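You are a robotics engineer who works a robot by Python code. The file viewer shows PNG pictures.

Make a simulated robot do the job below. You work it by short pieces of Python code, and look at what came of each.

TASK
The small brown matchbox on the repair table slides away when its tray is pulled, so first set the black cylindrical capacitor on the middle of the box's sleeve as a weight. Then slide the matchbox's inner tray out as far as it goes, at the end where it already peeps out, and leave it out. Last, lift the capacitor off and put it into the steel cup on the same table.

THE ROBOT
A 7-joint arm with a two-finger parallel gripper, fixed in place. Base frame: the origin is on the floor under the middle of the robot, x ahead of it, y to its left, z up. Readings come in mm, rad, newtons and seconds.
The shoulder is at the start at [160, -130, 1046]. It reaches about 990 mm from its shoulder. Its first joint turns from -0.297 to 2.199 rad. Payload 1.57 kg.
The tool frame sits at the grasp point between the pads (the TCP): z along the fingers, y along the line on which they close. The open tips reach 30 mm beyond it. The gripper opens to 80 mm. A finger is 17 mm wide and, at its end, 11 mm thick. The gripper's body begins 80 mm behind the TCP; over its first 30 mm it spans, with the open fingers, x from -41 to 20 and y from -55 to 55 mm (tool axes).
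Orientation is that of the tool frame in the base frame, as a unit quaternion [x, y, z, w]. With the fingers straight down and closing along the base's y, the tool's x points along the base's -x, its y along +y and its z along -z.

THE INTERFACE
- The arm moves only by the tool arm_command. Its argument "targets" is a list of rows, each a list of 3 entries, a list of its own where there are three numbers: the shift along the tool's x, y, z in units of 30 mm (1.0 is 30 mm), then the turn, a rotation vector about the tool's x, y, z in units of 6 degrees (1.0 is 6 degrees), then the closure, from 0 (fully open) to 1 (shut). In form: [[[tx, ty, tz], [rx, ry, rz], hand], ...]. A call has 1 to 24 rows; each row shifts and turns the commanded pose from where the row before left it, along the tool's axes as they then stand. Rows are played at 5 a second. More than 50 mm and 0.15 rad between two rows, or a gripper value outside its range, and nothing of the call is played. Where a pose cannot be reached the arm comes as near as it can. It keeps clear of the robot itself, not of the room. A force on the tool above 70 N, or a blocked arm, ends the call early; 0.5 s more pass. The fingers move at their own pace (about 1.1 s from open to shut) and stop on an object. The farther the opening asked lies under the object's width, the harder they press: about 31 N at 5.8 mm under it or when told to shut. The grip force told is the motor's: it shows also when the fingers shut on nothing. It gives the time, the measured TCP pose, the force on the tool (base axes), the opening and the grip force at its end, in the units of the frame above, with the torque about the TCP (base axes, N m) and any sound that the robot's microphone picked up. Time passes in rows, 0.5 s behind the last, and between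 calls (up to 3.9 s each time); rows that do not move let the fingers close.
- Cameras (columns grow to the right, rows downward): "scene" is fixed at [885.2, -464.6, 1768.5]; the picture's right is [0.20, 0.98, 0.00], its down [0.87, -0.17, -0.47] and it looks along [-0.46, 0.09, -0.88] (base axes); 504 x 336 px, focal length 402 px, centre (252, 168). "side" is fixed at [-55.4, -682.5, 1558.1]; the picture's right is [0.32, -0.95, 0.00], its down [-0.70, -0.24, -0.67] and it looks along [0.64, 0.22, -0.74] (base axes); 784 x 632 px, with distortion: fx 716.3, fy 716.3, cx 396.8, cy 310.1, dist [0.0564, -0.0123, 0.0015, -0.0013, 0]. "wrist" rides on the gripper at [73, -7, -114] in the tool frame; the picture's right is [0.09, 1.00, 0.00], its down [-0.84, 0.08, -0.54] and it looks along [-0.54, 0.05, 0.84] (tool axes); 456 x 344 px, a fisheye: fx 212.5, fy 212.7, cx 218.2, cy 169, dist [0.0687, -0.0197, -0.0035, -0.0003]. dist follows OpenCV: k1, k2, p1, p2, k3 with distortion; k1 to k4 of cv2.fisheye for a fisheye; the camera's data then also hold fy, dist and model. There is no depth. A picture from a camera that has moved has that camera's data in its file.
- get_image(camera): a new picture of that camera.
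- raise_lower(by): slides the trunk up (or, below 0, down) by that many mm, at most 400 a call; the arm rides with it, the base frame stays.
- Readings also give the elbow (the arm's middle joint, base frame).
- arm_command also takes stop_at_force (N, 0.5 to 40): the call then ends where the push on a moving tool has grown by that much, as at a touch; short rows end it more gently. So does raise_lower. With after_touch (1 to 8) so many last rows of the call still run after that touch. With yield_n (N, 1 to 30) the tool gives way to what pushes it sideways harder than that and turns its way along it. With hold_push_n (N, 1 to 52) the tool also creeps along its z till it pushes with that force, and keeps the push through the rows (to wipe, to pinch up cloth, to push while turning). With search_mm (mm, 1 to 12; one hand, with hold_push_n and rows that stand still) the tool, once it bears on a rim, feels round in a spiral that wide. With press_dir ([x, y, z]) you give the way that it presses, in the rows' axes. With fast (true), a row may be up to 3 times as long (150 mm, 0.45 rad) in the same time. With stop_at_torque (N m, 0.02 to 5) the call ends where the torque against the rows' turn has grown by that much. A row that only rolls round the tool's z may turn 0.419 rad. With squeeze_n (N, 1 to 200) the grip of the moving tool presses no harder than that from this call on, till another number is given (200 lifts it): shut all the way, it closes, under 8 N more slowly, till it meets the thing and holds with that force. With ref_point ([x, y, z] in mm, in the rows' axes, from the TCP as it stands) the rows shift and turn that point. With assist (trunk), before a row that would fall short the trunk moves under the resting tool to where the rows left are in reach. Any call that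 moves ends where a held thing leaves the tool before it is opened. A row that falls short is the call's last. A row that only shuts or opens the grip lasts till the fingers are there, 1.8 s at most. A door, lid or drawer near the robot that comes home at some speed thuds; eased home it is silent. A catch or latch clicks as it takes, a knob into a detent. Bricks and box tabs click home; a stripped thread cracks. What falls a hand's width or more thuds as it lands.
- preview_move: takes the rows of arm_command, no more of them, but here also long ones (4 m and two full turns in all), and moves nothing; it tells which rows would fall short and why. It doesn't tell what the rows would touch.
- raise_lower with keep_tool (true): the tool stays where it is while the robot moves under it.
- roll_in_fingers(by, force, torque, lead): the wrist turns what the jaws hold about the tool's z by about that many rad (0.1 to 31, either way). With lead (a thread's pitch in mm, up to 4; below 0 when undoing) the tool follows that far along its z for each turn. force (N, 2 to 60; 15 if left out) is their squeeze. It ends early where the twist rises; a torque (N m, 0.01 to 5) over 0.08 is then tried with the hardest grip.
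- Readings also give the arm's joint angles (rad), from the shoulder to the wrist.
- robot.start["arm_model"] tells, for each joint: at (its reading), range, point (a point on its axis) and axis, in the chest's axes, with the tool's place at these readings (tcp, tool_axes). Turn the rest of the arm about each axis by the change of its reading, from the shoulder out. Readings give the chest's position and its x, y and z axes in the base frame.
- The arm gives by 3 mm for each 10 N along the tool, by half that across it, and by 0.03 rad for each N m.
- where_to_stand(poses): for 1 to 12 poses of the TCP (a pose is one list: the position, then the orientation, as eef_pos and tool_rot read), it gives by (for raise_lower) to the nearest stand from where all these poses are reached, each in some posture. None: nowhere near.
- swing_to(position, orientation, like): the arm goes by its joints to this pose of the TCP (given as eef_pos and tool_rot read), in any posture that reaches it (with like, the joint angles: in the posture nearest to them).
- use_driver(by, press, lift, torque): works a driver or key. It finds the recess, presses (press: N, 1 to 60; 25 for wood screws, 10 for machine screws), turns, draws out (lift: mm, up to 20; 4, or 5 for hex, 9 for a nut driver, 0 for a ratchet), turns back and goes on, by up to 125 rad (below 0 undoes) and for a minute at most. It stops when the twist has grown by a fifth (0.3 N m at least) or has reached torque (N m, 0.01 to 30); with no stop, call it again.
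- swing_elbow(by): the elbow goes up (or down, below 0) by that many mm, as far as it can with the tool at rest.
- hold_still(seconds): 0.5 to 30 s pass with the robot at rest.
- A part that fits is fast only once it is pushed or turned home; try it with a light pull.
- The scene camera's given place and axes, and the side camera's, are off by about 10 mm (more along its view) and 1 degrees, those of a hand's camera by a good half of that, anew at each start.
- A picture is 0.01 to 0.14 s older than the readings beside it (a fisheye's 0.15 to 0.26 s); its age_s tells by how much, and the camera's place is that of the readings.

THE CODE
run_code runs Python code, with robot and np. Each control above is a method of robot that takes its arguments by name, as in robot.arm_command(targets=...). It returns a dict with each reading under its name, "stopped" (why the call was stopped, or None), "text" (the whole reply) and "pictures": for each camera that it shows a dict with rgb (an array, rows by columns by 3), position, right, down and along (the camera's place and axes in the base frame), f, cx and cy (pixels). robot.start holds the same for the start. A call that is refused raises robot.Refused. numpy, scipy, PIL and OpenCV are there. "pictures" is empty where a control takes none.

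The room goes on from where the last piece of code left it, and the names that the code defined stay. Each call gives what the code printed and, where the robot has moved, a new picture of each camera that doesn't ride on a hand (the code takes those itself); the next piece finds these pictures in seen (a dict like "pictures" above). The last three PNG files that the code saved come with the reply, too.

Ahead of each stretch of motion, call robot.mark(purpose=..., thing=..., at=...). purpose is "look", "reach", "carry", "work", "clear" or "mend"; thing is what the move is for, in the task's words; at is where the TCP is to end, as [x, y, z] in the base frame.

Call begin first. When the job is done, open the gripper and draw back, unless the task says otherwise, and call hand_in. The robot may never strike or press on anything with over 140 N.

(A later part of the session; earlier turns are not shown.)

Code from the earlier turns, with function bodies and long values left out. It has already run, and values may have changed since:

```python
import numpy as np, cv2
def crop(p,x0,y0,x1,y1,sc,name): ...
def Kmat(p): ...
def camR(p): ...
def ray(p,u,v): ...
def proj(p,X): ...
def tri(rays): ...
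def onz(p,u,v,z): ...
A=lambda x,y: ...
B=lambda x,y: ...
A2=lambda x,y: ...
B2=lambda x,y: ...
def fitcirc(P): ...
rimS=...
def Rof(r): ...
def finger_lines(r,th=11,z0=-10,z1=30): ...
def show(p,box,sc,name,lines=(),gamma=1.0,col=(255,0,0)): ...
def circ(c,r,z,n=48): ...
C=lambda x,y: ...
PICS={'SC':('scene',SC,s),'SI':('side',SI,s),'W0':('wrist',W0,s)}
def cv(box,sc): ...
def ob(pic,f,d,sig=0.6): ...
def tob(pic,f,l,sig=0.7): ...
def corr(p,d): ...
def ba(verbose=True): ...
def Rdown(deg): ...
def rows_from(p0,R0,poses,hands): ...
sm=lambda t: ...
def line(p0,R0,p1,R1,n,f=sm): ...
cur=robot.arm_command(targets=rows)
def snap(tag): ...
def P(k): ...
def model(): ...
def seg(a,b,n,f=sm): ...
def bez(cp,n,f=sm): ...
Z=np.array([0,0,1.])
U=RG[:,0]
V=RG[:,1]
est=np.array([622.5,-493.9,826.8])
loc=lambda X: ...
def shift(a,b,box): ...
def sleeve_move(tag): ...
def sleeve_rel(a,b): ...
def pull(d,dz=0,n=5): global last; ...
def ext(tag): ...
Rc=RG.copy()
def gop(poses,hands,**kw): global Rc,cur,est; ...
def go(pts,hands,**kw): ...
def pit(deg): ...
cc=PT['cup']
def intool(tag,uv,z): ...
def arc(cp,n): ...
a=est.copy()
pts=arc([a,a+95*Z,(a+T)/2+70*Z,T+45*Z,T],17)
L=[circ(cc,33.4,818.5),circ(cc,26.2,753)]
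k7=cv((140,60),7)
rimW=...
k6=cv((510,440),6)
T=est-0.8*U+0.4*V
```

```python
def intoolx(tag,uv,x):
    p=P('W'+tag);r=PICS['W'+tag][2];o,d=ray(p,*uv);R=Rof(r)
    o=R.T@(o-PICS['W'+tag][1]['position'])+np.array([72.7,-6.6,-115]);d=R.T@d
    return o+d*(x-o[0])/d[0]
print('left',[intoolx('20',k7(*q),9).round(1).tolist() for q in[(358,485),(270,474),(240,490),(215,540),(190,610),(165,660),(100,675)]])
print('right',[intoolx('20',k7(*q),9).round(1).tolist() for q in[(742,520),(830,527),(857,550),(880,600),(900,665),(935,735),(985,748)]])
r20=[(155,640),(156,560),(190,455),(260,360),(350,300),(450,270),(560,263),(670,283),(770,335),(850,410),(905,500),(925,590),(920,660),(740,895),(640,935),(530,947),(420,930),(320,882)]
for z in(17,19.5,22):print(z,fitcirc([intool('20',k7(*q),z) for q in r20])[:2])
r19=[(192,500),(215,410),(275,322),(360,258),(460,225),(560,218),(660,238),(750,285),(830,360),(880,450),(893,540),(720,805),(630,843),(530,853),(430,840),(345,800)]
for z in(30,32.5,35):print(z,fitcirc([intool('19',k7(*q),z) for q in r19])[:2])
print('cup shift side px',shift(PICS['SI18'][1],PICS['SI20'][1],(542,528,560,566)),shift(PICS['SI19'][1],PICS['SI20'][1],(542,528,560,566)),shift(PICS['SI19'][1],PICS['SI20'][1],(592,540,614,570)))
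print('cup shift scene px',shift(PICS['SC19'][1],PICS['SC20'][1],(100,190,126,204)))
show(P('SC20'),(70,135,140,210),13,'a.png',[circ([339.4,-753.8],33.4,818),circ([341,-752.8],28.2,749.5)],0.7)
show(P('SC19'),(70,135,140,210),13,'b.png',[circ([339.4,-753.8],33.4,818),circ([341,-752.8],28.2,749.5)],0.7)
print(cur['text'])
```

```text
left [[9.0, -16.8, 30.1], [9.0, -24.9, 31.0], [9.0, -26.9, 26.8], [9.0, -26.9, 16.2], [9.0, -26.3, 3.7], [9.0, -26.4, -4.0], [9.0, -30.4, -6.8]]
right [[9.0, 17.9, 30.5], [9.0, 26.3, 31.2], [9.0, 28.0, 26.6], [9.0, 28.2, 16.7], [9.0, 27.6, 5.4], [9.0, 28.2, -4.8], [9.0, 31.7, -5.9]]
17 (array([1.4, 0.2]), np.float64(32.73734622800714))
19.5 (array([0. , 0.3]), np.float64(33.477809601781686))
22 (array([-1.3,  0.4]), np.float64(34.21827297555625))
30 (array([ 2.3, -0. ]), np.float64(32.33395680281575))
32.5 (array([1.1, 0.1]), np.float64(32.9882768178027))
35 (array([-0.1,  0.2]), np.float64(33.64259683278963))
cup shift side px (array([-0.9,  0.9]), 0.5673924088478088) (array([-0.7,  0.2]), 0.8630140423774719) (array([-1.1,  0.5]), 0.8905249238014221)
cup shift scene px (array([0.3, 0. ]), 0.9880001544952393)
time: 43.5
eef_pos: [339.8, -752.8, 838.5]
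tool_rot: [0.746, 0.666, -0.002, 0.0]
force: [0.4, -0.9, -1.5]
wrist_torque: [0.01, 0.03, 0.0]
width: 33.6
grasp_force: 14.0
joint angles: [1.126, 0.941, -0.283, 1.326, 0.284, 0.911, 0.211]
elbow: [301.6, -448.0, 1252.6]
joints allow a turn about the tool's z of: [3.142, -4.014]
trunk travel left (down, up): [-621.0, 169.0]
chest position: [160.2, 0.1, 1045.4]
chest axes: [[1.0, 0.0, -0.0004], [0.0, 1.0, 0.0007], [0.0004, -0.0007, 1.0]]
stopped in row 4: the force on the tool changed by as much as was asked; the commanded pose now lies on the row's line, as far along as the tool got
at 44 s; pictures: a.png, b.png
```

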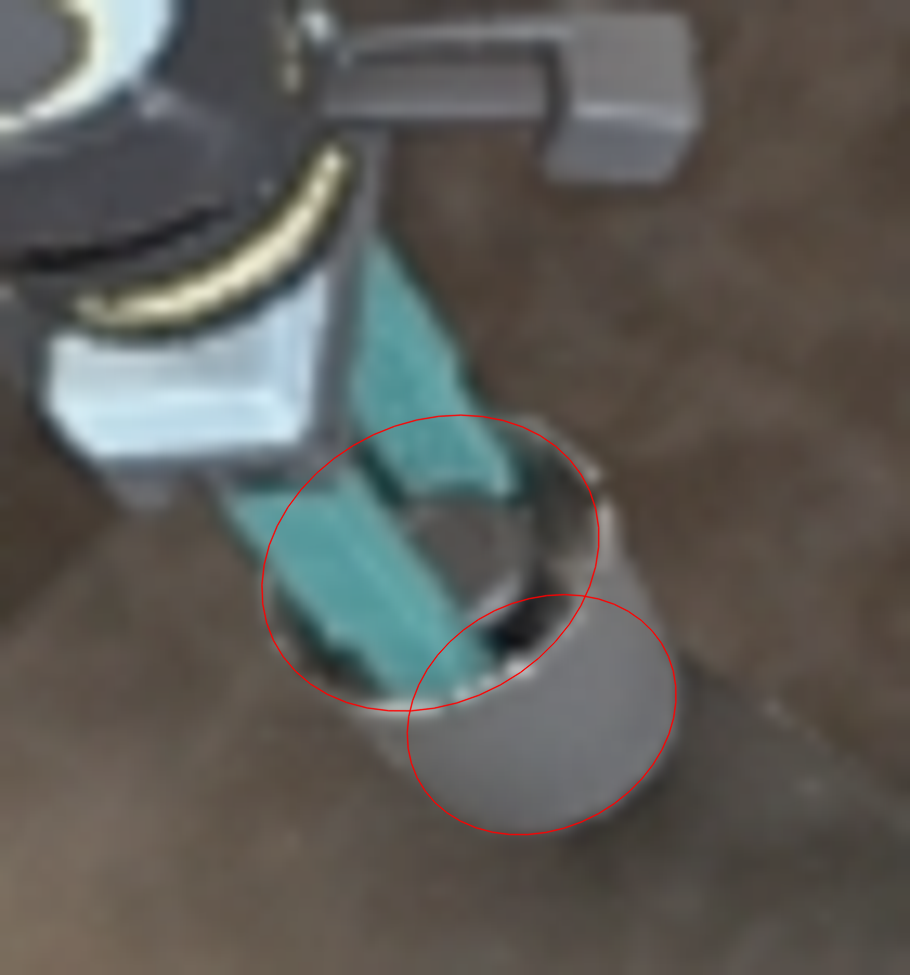

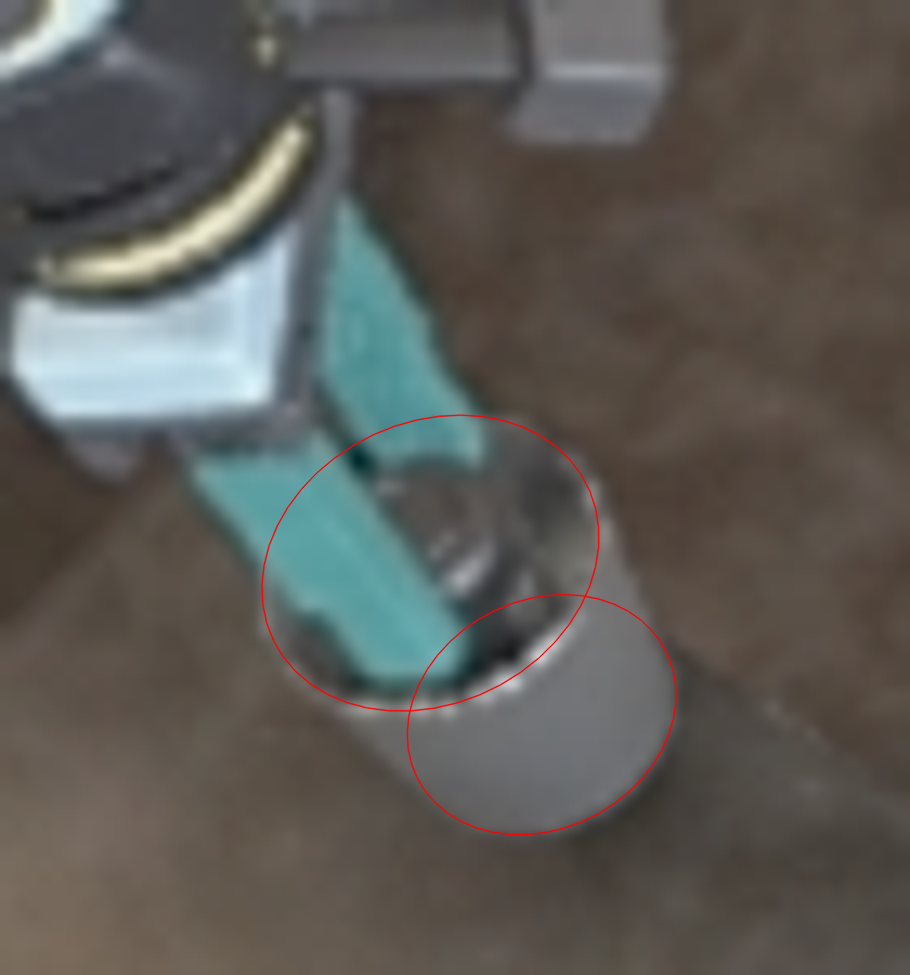

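```python
a=est.copy();T=a+11.5*Z
robot.mark(purpose='carry',thing='black cylindrical capacitor',at=T.tolist())
go([a]+seg(a,T,4)+[T,T],1,squeeze_n=30)
snap('21');show(P('W21'),(140,60,300,220),7,'b.png',(),0.8)
show(P('SI21'),(510,440,680,600),6,'c.png',[circ([340.7,-753.2],33.7,819)],0.7)
print('cup shift side px',shift(PICS['SI20'][1],PICS['SI21'][1],(542,528,560,566)),'scene',shift(PICS['SC20'][1],PICS['SC21'][1],(100,190,126,204)))
```

```text
{'stopped': None, 'time': 45.0, 'eef_pos': [338.7, -754.7, 851.4], 'tool_rot': [0.746, 0.666, -0.002, -0.001], 'force': [-0.1, -0.3, -0.9], 'mean force': [-0.21, -0.09, -0.37], 'wrist_torque': [0.01, 0.0, -0.01], 'width': 33.1, 'grasp_force': 30.0} []
reading - est [-1.1 -1.9  1.4]
cup shift side px (array([-1.2, -0.5]), 0.7282552123069763) scene (array([0.2, 0.1]), 0.9926183223724365)
at 45 s; pictures: scene, side, b.png, c.png
```

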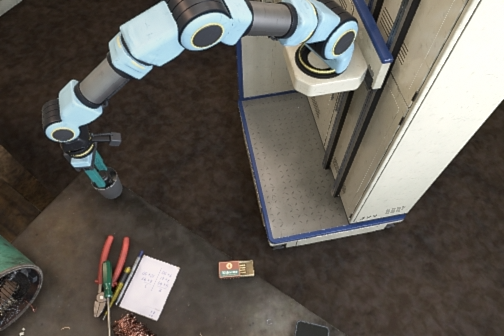

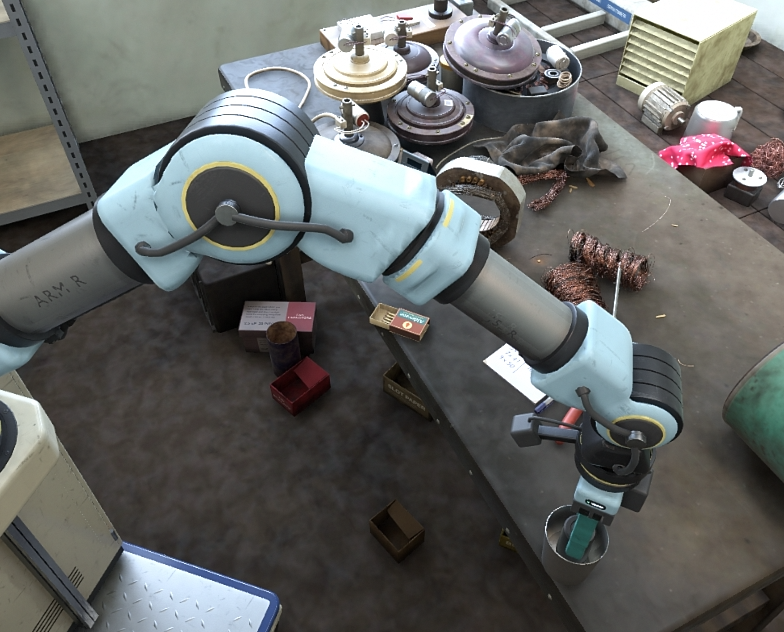

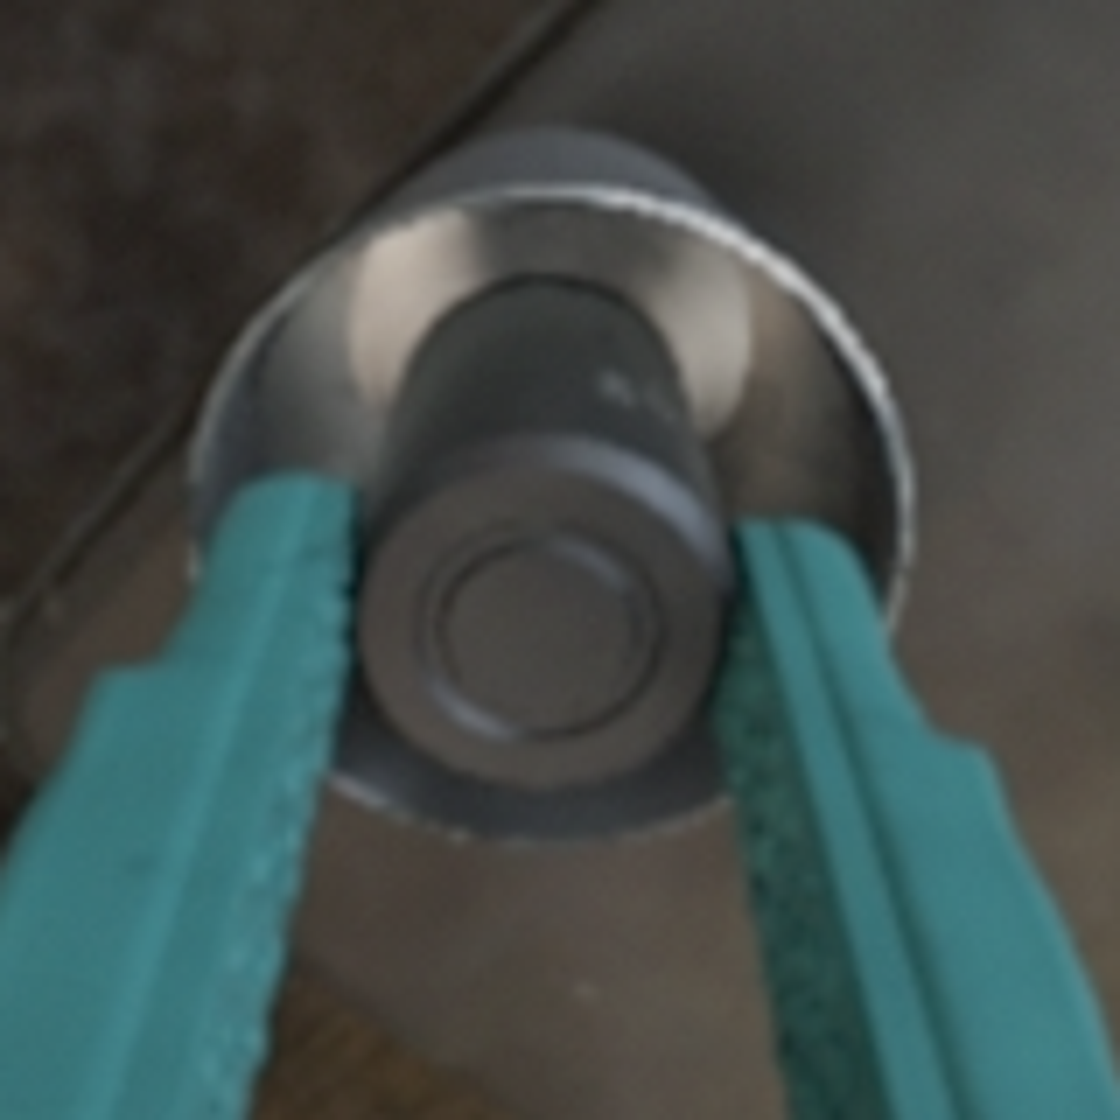

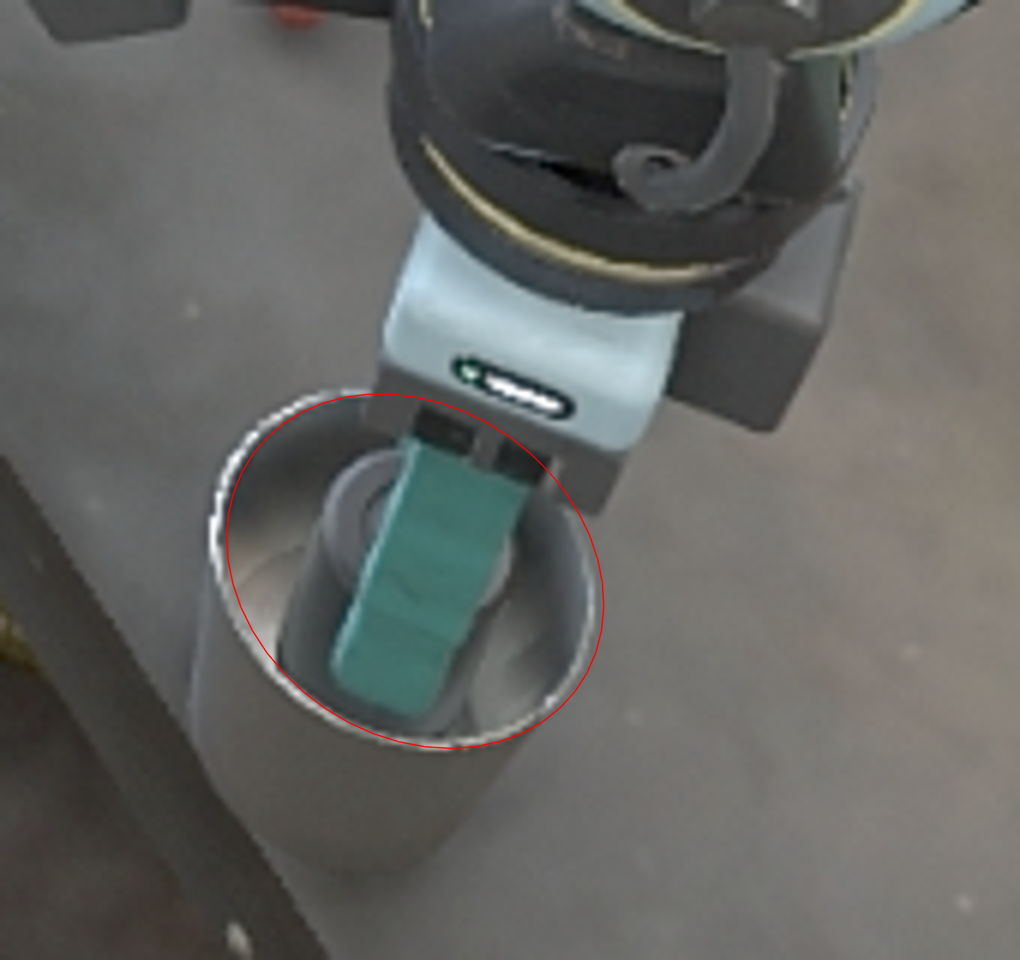

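```python
a=est+1.5*U+0.5*V
robot.mark(purpose='clear',thing='black cylindrical capacitor',at=a.tolist())
go([a,a,a],[1,0.525,0.525])
snap('22');show(P('W22'),(140,60,300,220),7,'b.png',(),0.8)
show(P('SI22'),(510,440,680,600),6,'c.png',[circ([340.7,-753.2],33.7,819)],0.7)
print(cur['text'])
```

```text
{'stopped': None, 'time': 45.9, 'eef_pos': [339.4, -752.8, 850.8], 'tool_rot': [0.746, 0.666, -0.002, -0.001], 'force': [-0.2, 0.1, 0.0], 'mean force': [0.16, 0.44, -0.23], 'wrist_torque': [-0.01, 0.01, 0.01], 'width': 37.9, 'grasp_force': 0.0} []
reading - est [-1.1 -1.4  0.8]
time: 45.9
eef_pos: [339.4, -752.8, 850.8]
tool_rot: [0.746, 0.666, -0.002, -0.001]
force: [-0.2, 0.1, 0.0]
mean force: [0.16, 0.44, -0.23]
wrist_torque: [-0.01, 0.01, 0.01]
width: 37.9
grasp_force: 0.0
joint angles: [1.124, 0.923, -0.286, 1.325, 0.279, 0.932, 0.215]
elbow: [298.2, -446.5, 1259.0]
joints allow a turn about the tool's z of: [3.142, -4.014]
trunk travel left (down, up): [-621.0, 169.0]
chest position: [160.2, 0.1, 1045.5]
chest axes: [[1.0, 0.0, -0.0004], [0.0, 1.0, 0.0006], [0.0004, -0.0006, 1.0]]
at 46 s; pictures: scene, side, b.png, c.png
```

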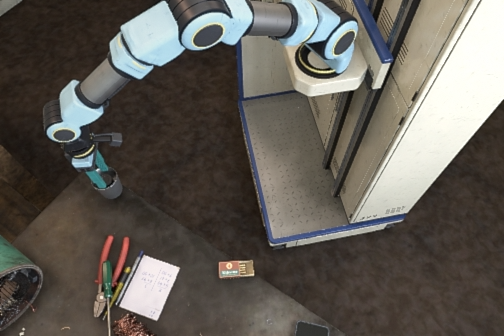

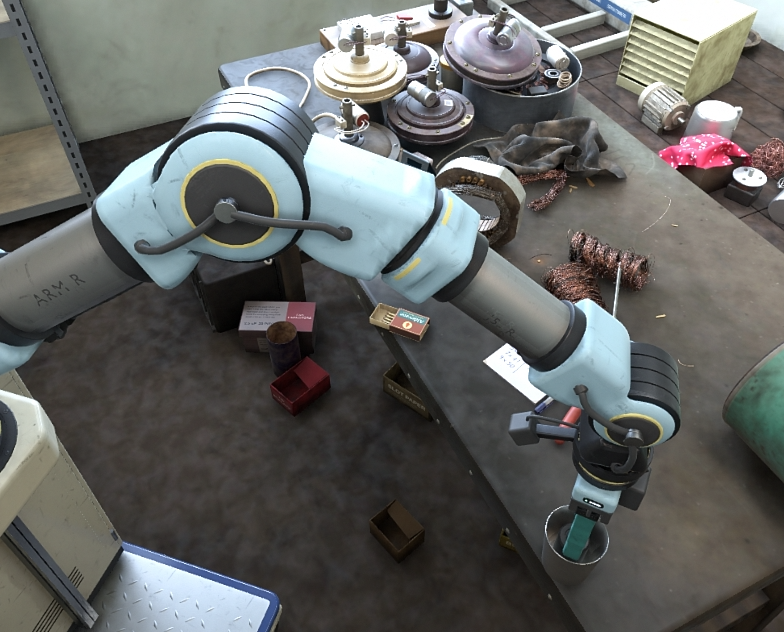

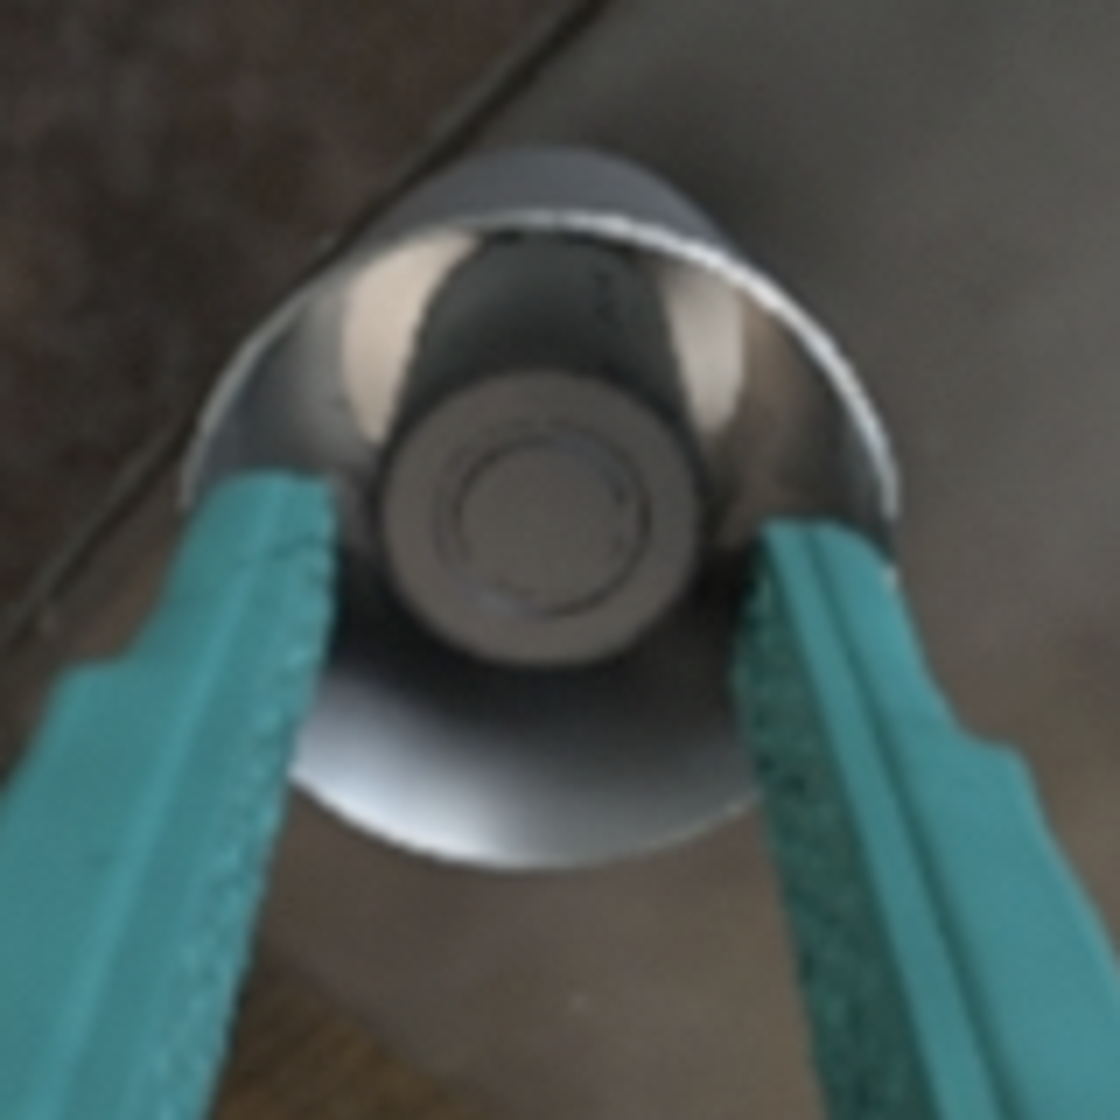

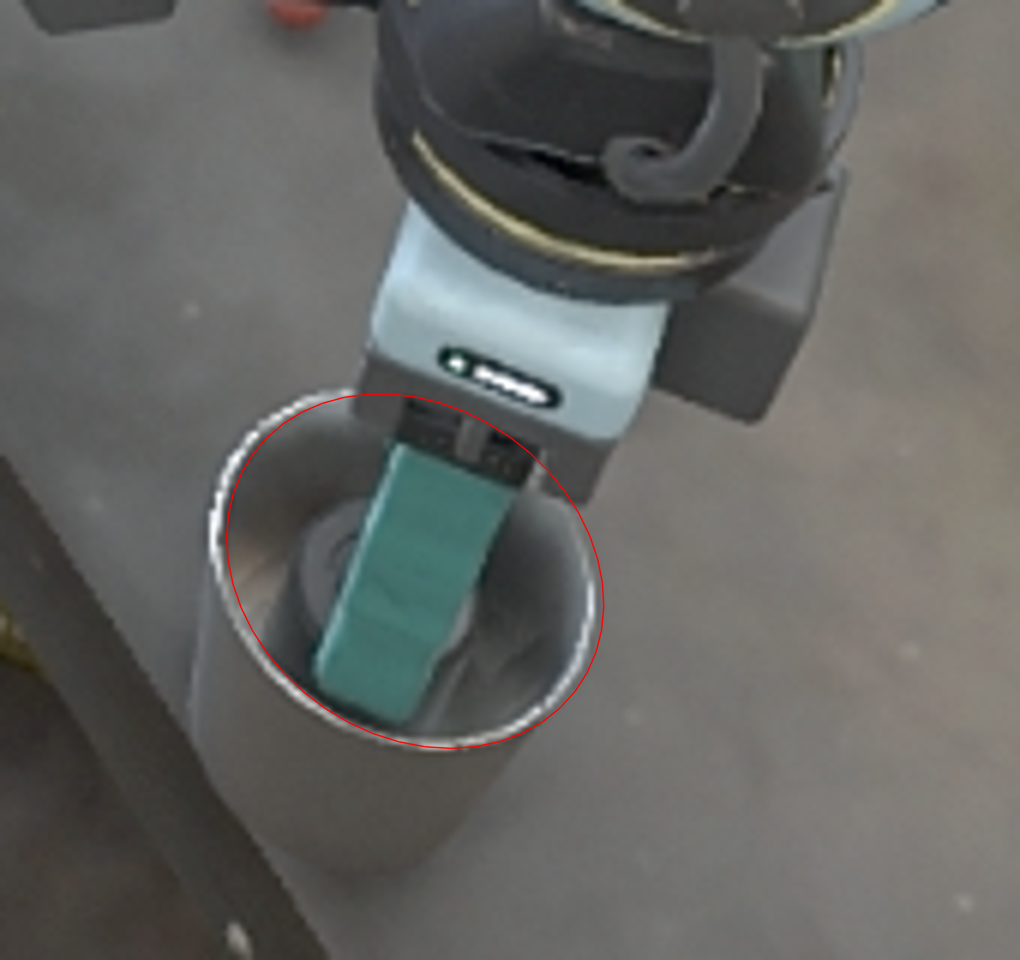

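```python
a=est.copy();T=a+[0,50,140]
robot.mark(purpose='clear',thing='steel cup',at=T.tolist())
go(arc([a,a+90*Z,T],8),[0.525,0.525,0.525,0.4,0.25,0.1,0,0])
snap('23');show(P('W23'),(0,0,456,344),2,'b.png',(),0.8)
show(P('SI23'),(510,460,680,610),5,'c.png',(),0.7)
show(P('SI23'),(355,280,455,360),9,'a.png',model()[:1],0.7)
print(shift(PICS['SI18'][1],PICS['SI23'][1],(366,300,434,344)))
```

```text
{'stopped': None, 'time': 48.0, 'eef_pos': [340.8, -701.5, 990.1], 'tool_rot': [0.746, 0.666, 0.0, 0.0], 'force': [-0.5, 0.2, 0.5], 'mean force': None, 'wrist_torque': [0.03, -0.02, 0.01], 'width': 79.4, 'grasp_force': 0.1} []
reading - est [ 0.3 -0.1  0.1]
(array([0., 0.]), 0.9995692372322083)
at 48 s; pictures: scene, side, b.png, c.png, a.png
```

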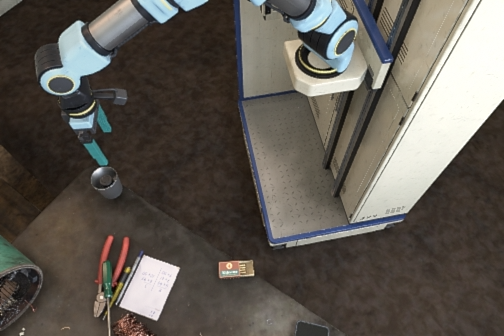

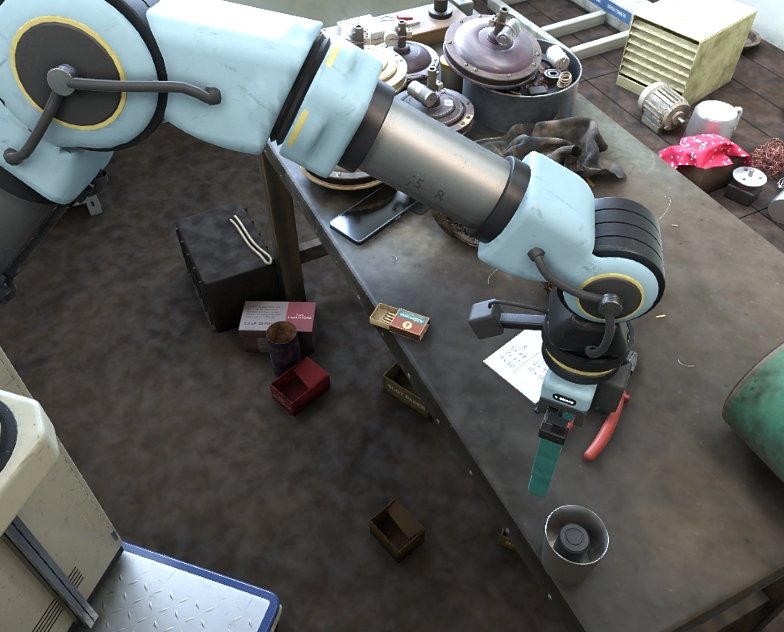

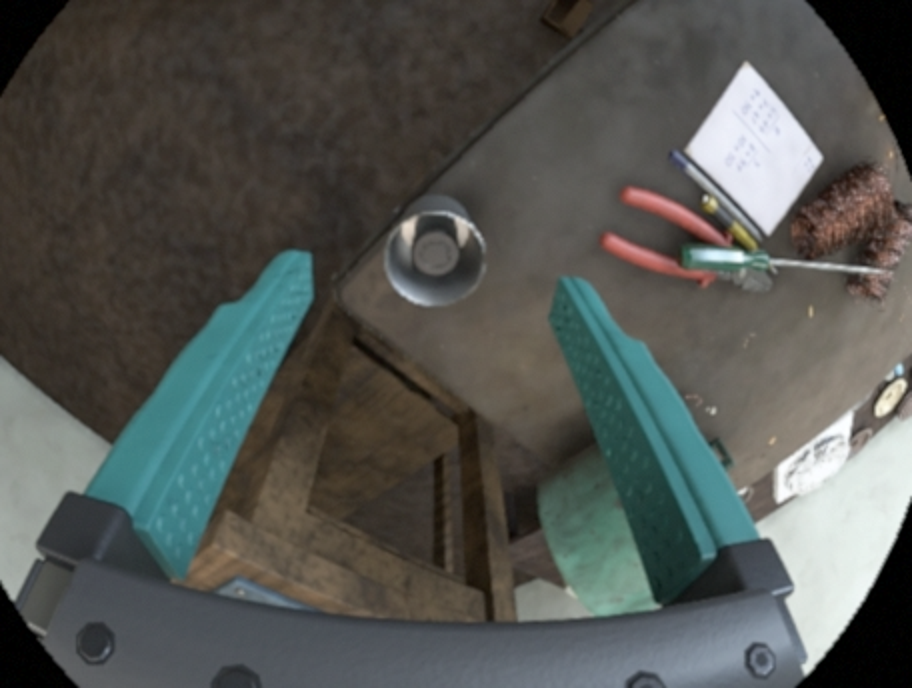

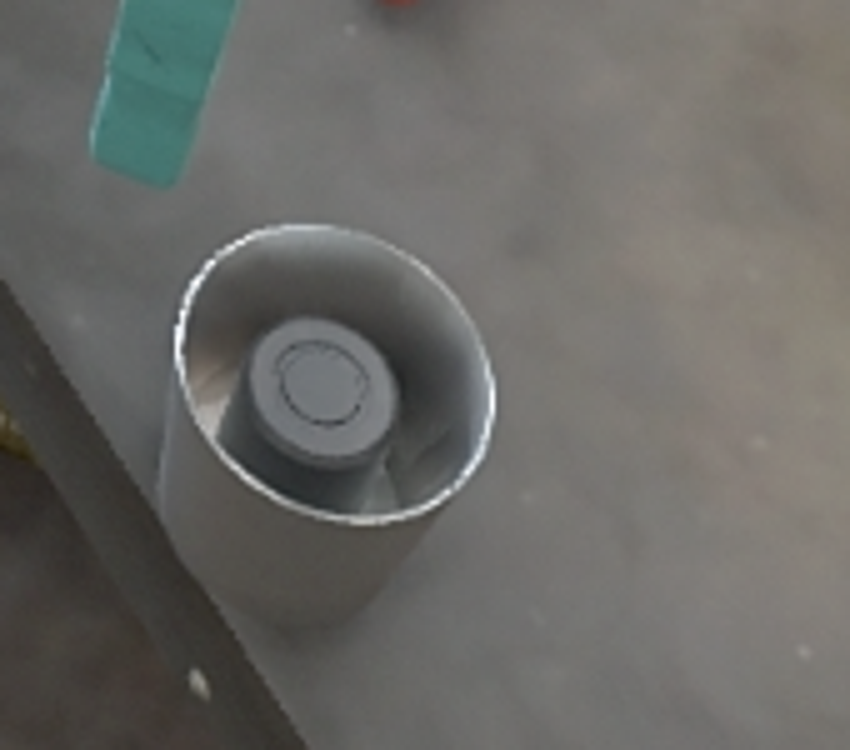

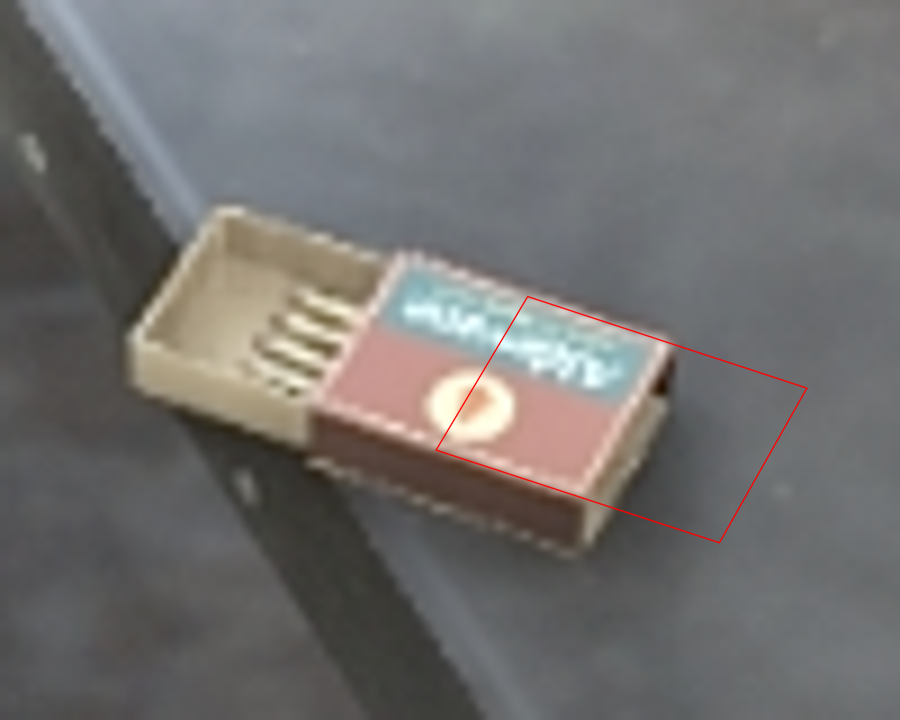

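Request:
hand_in()

```text
Handed in.
```

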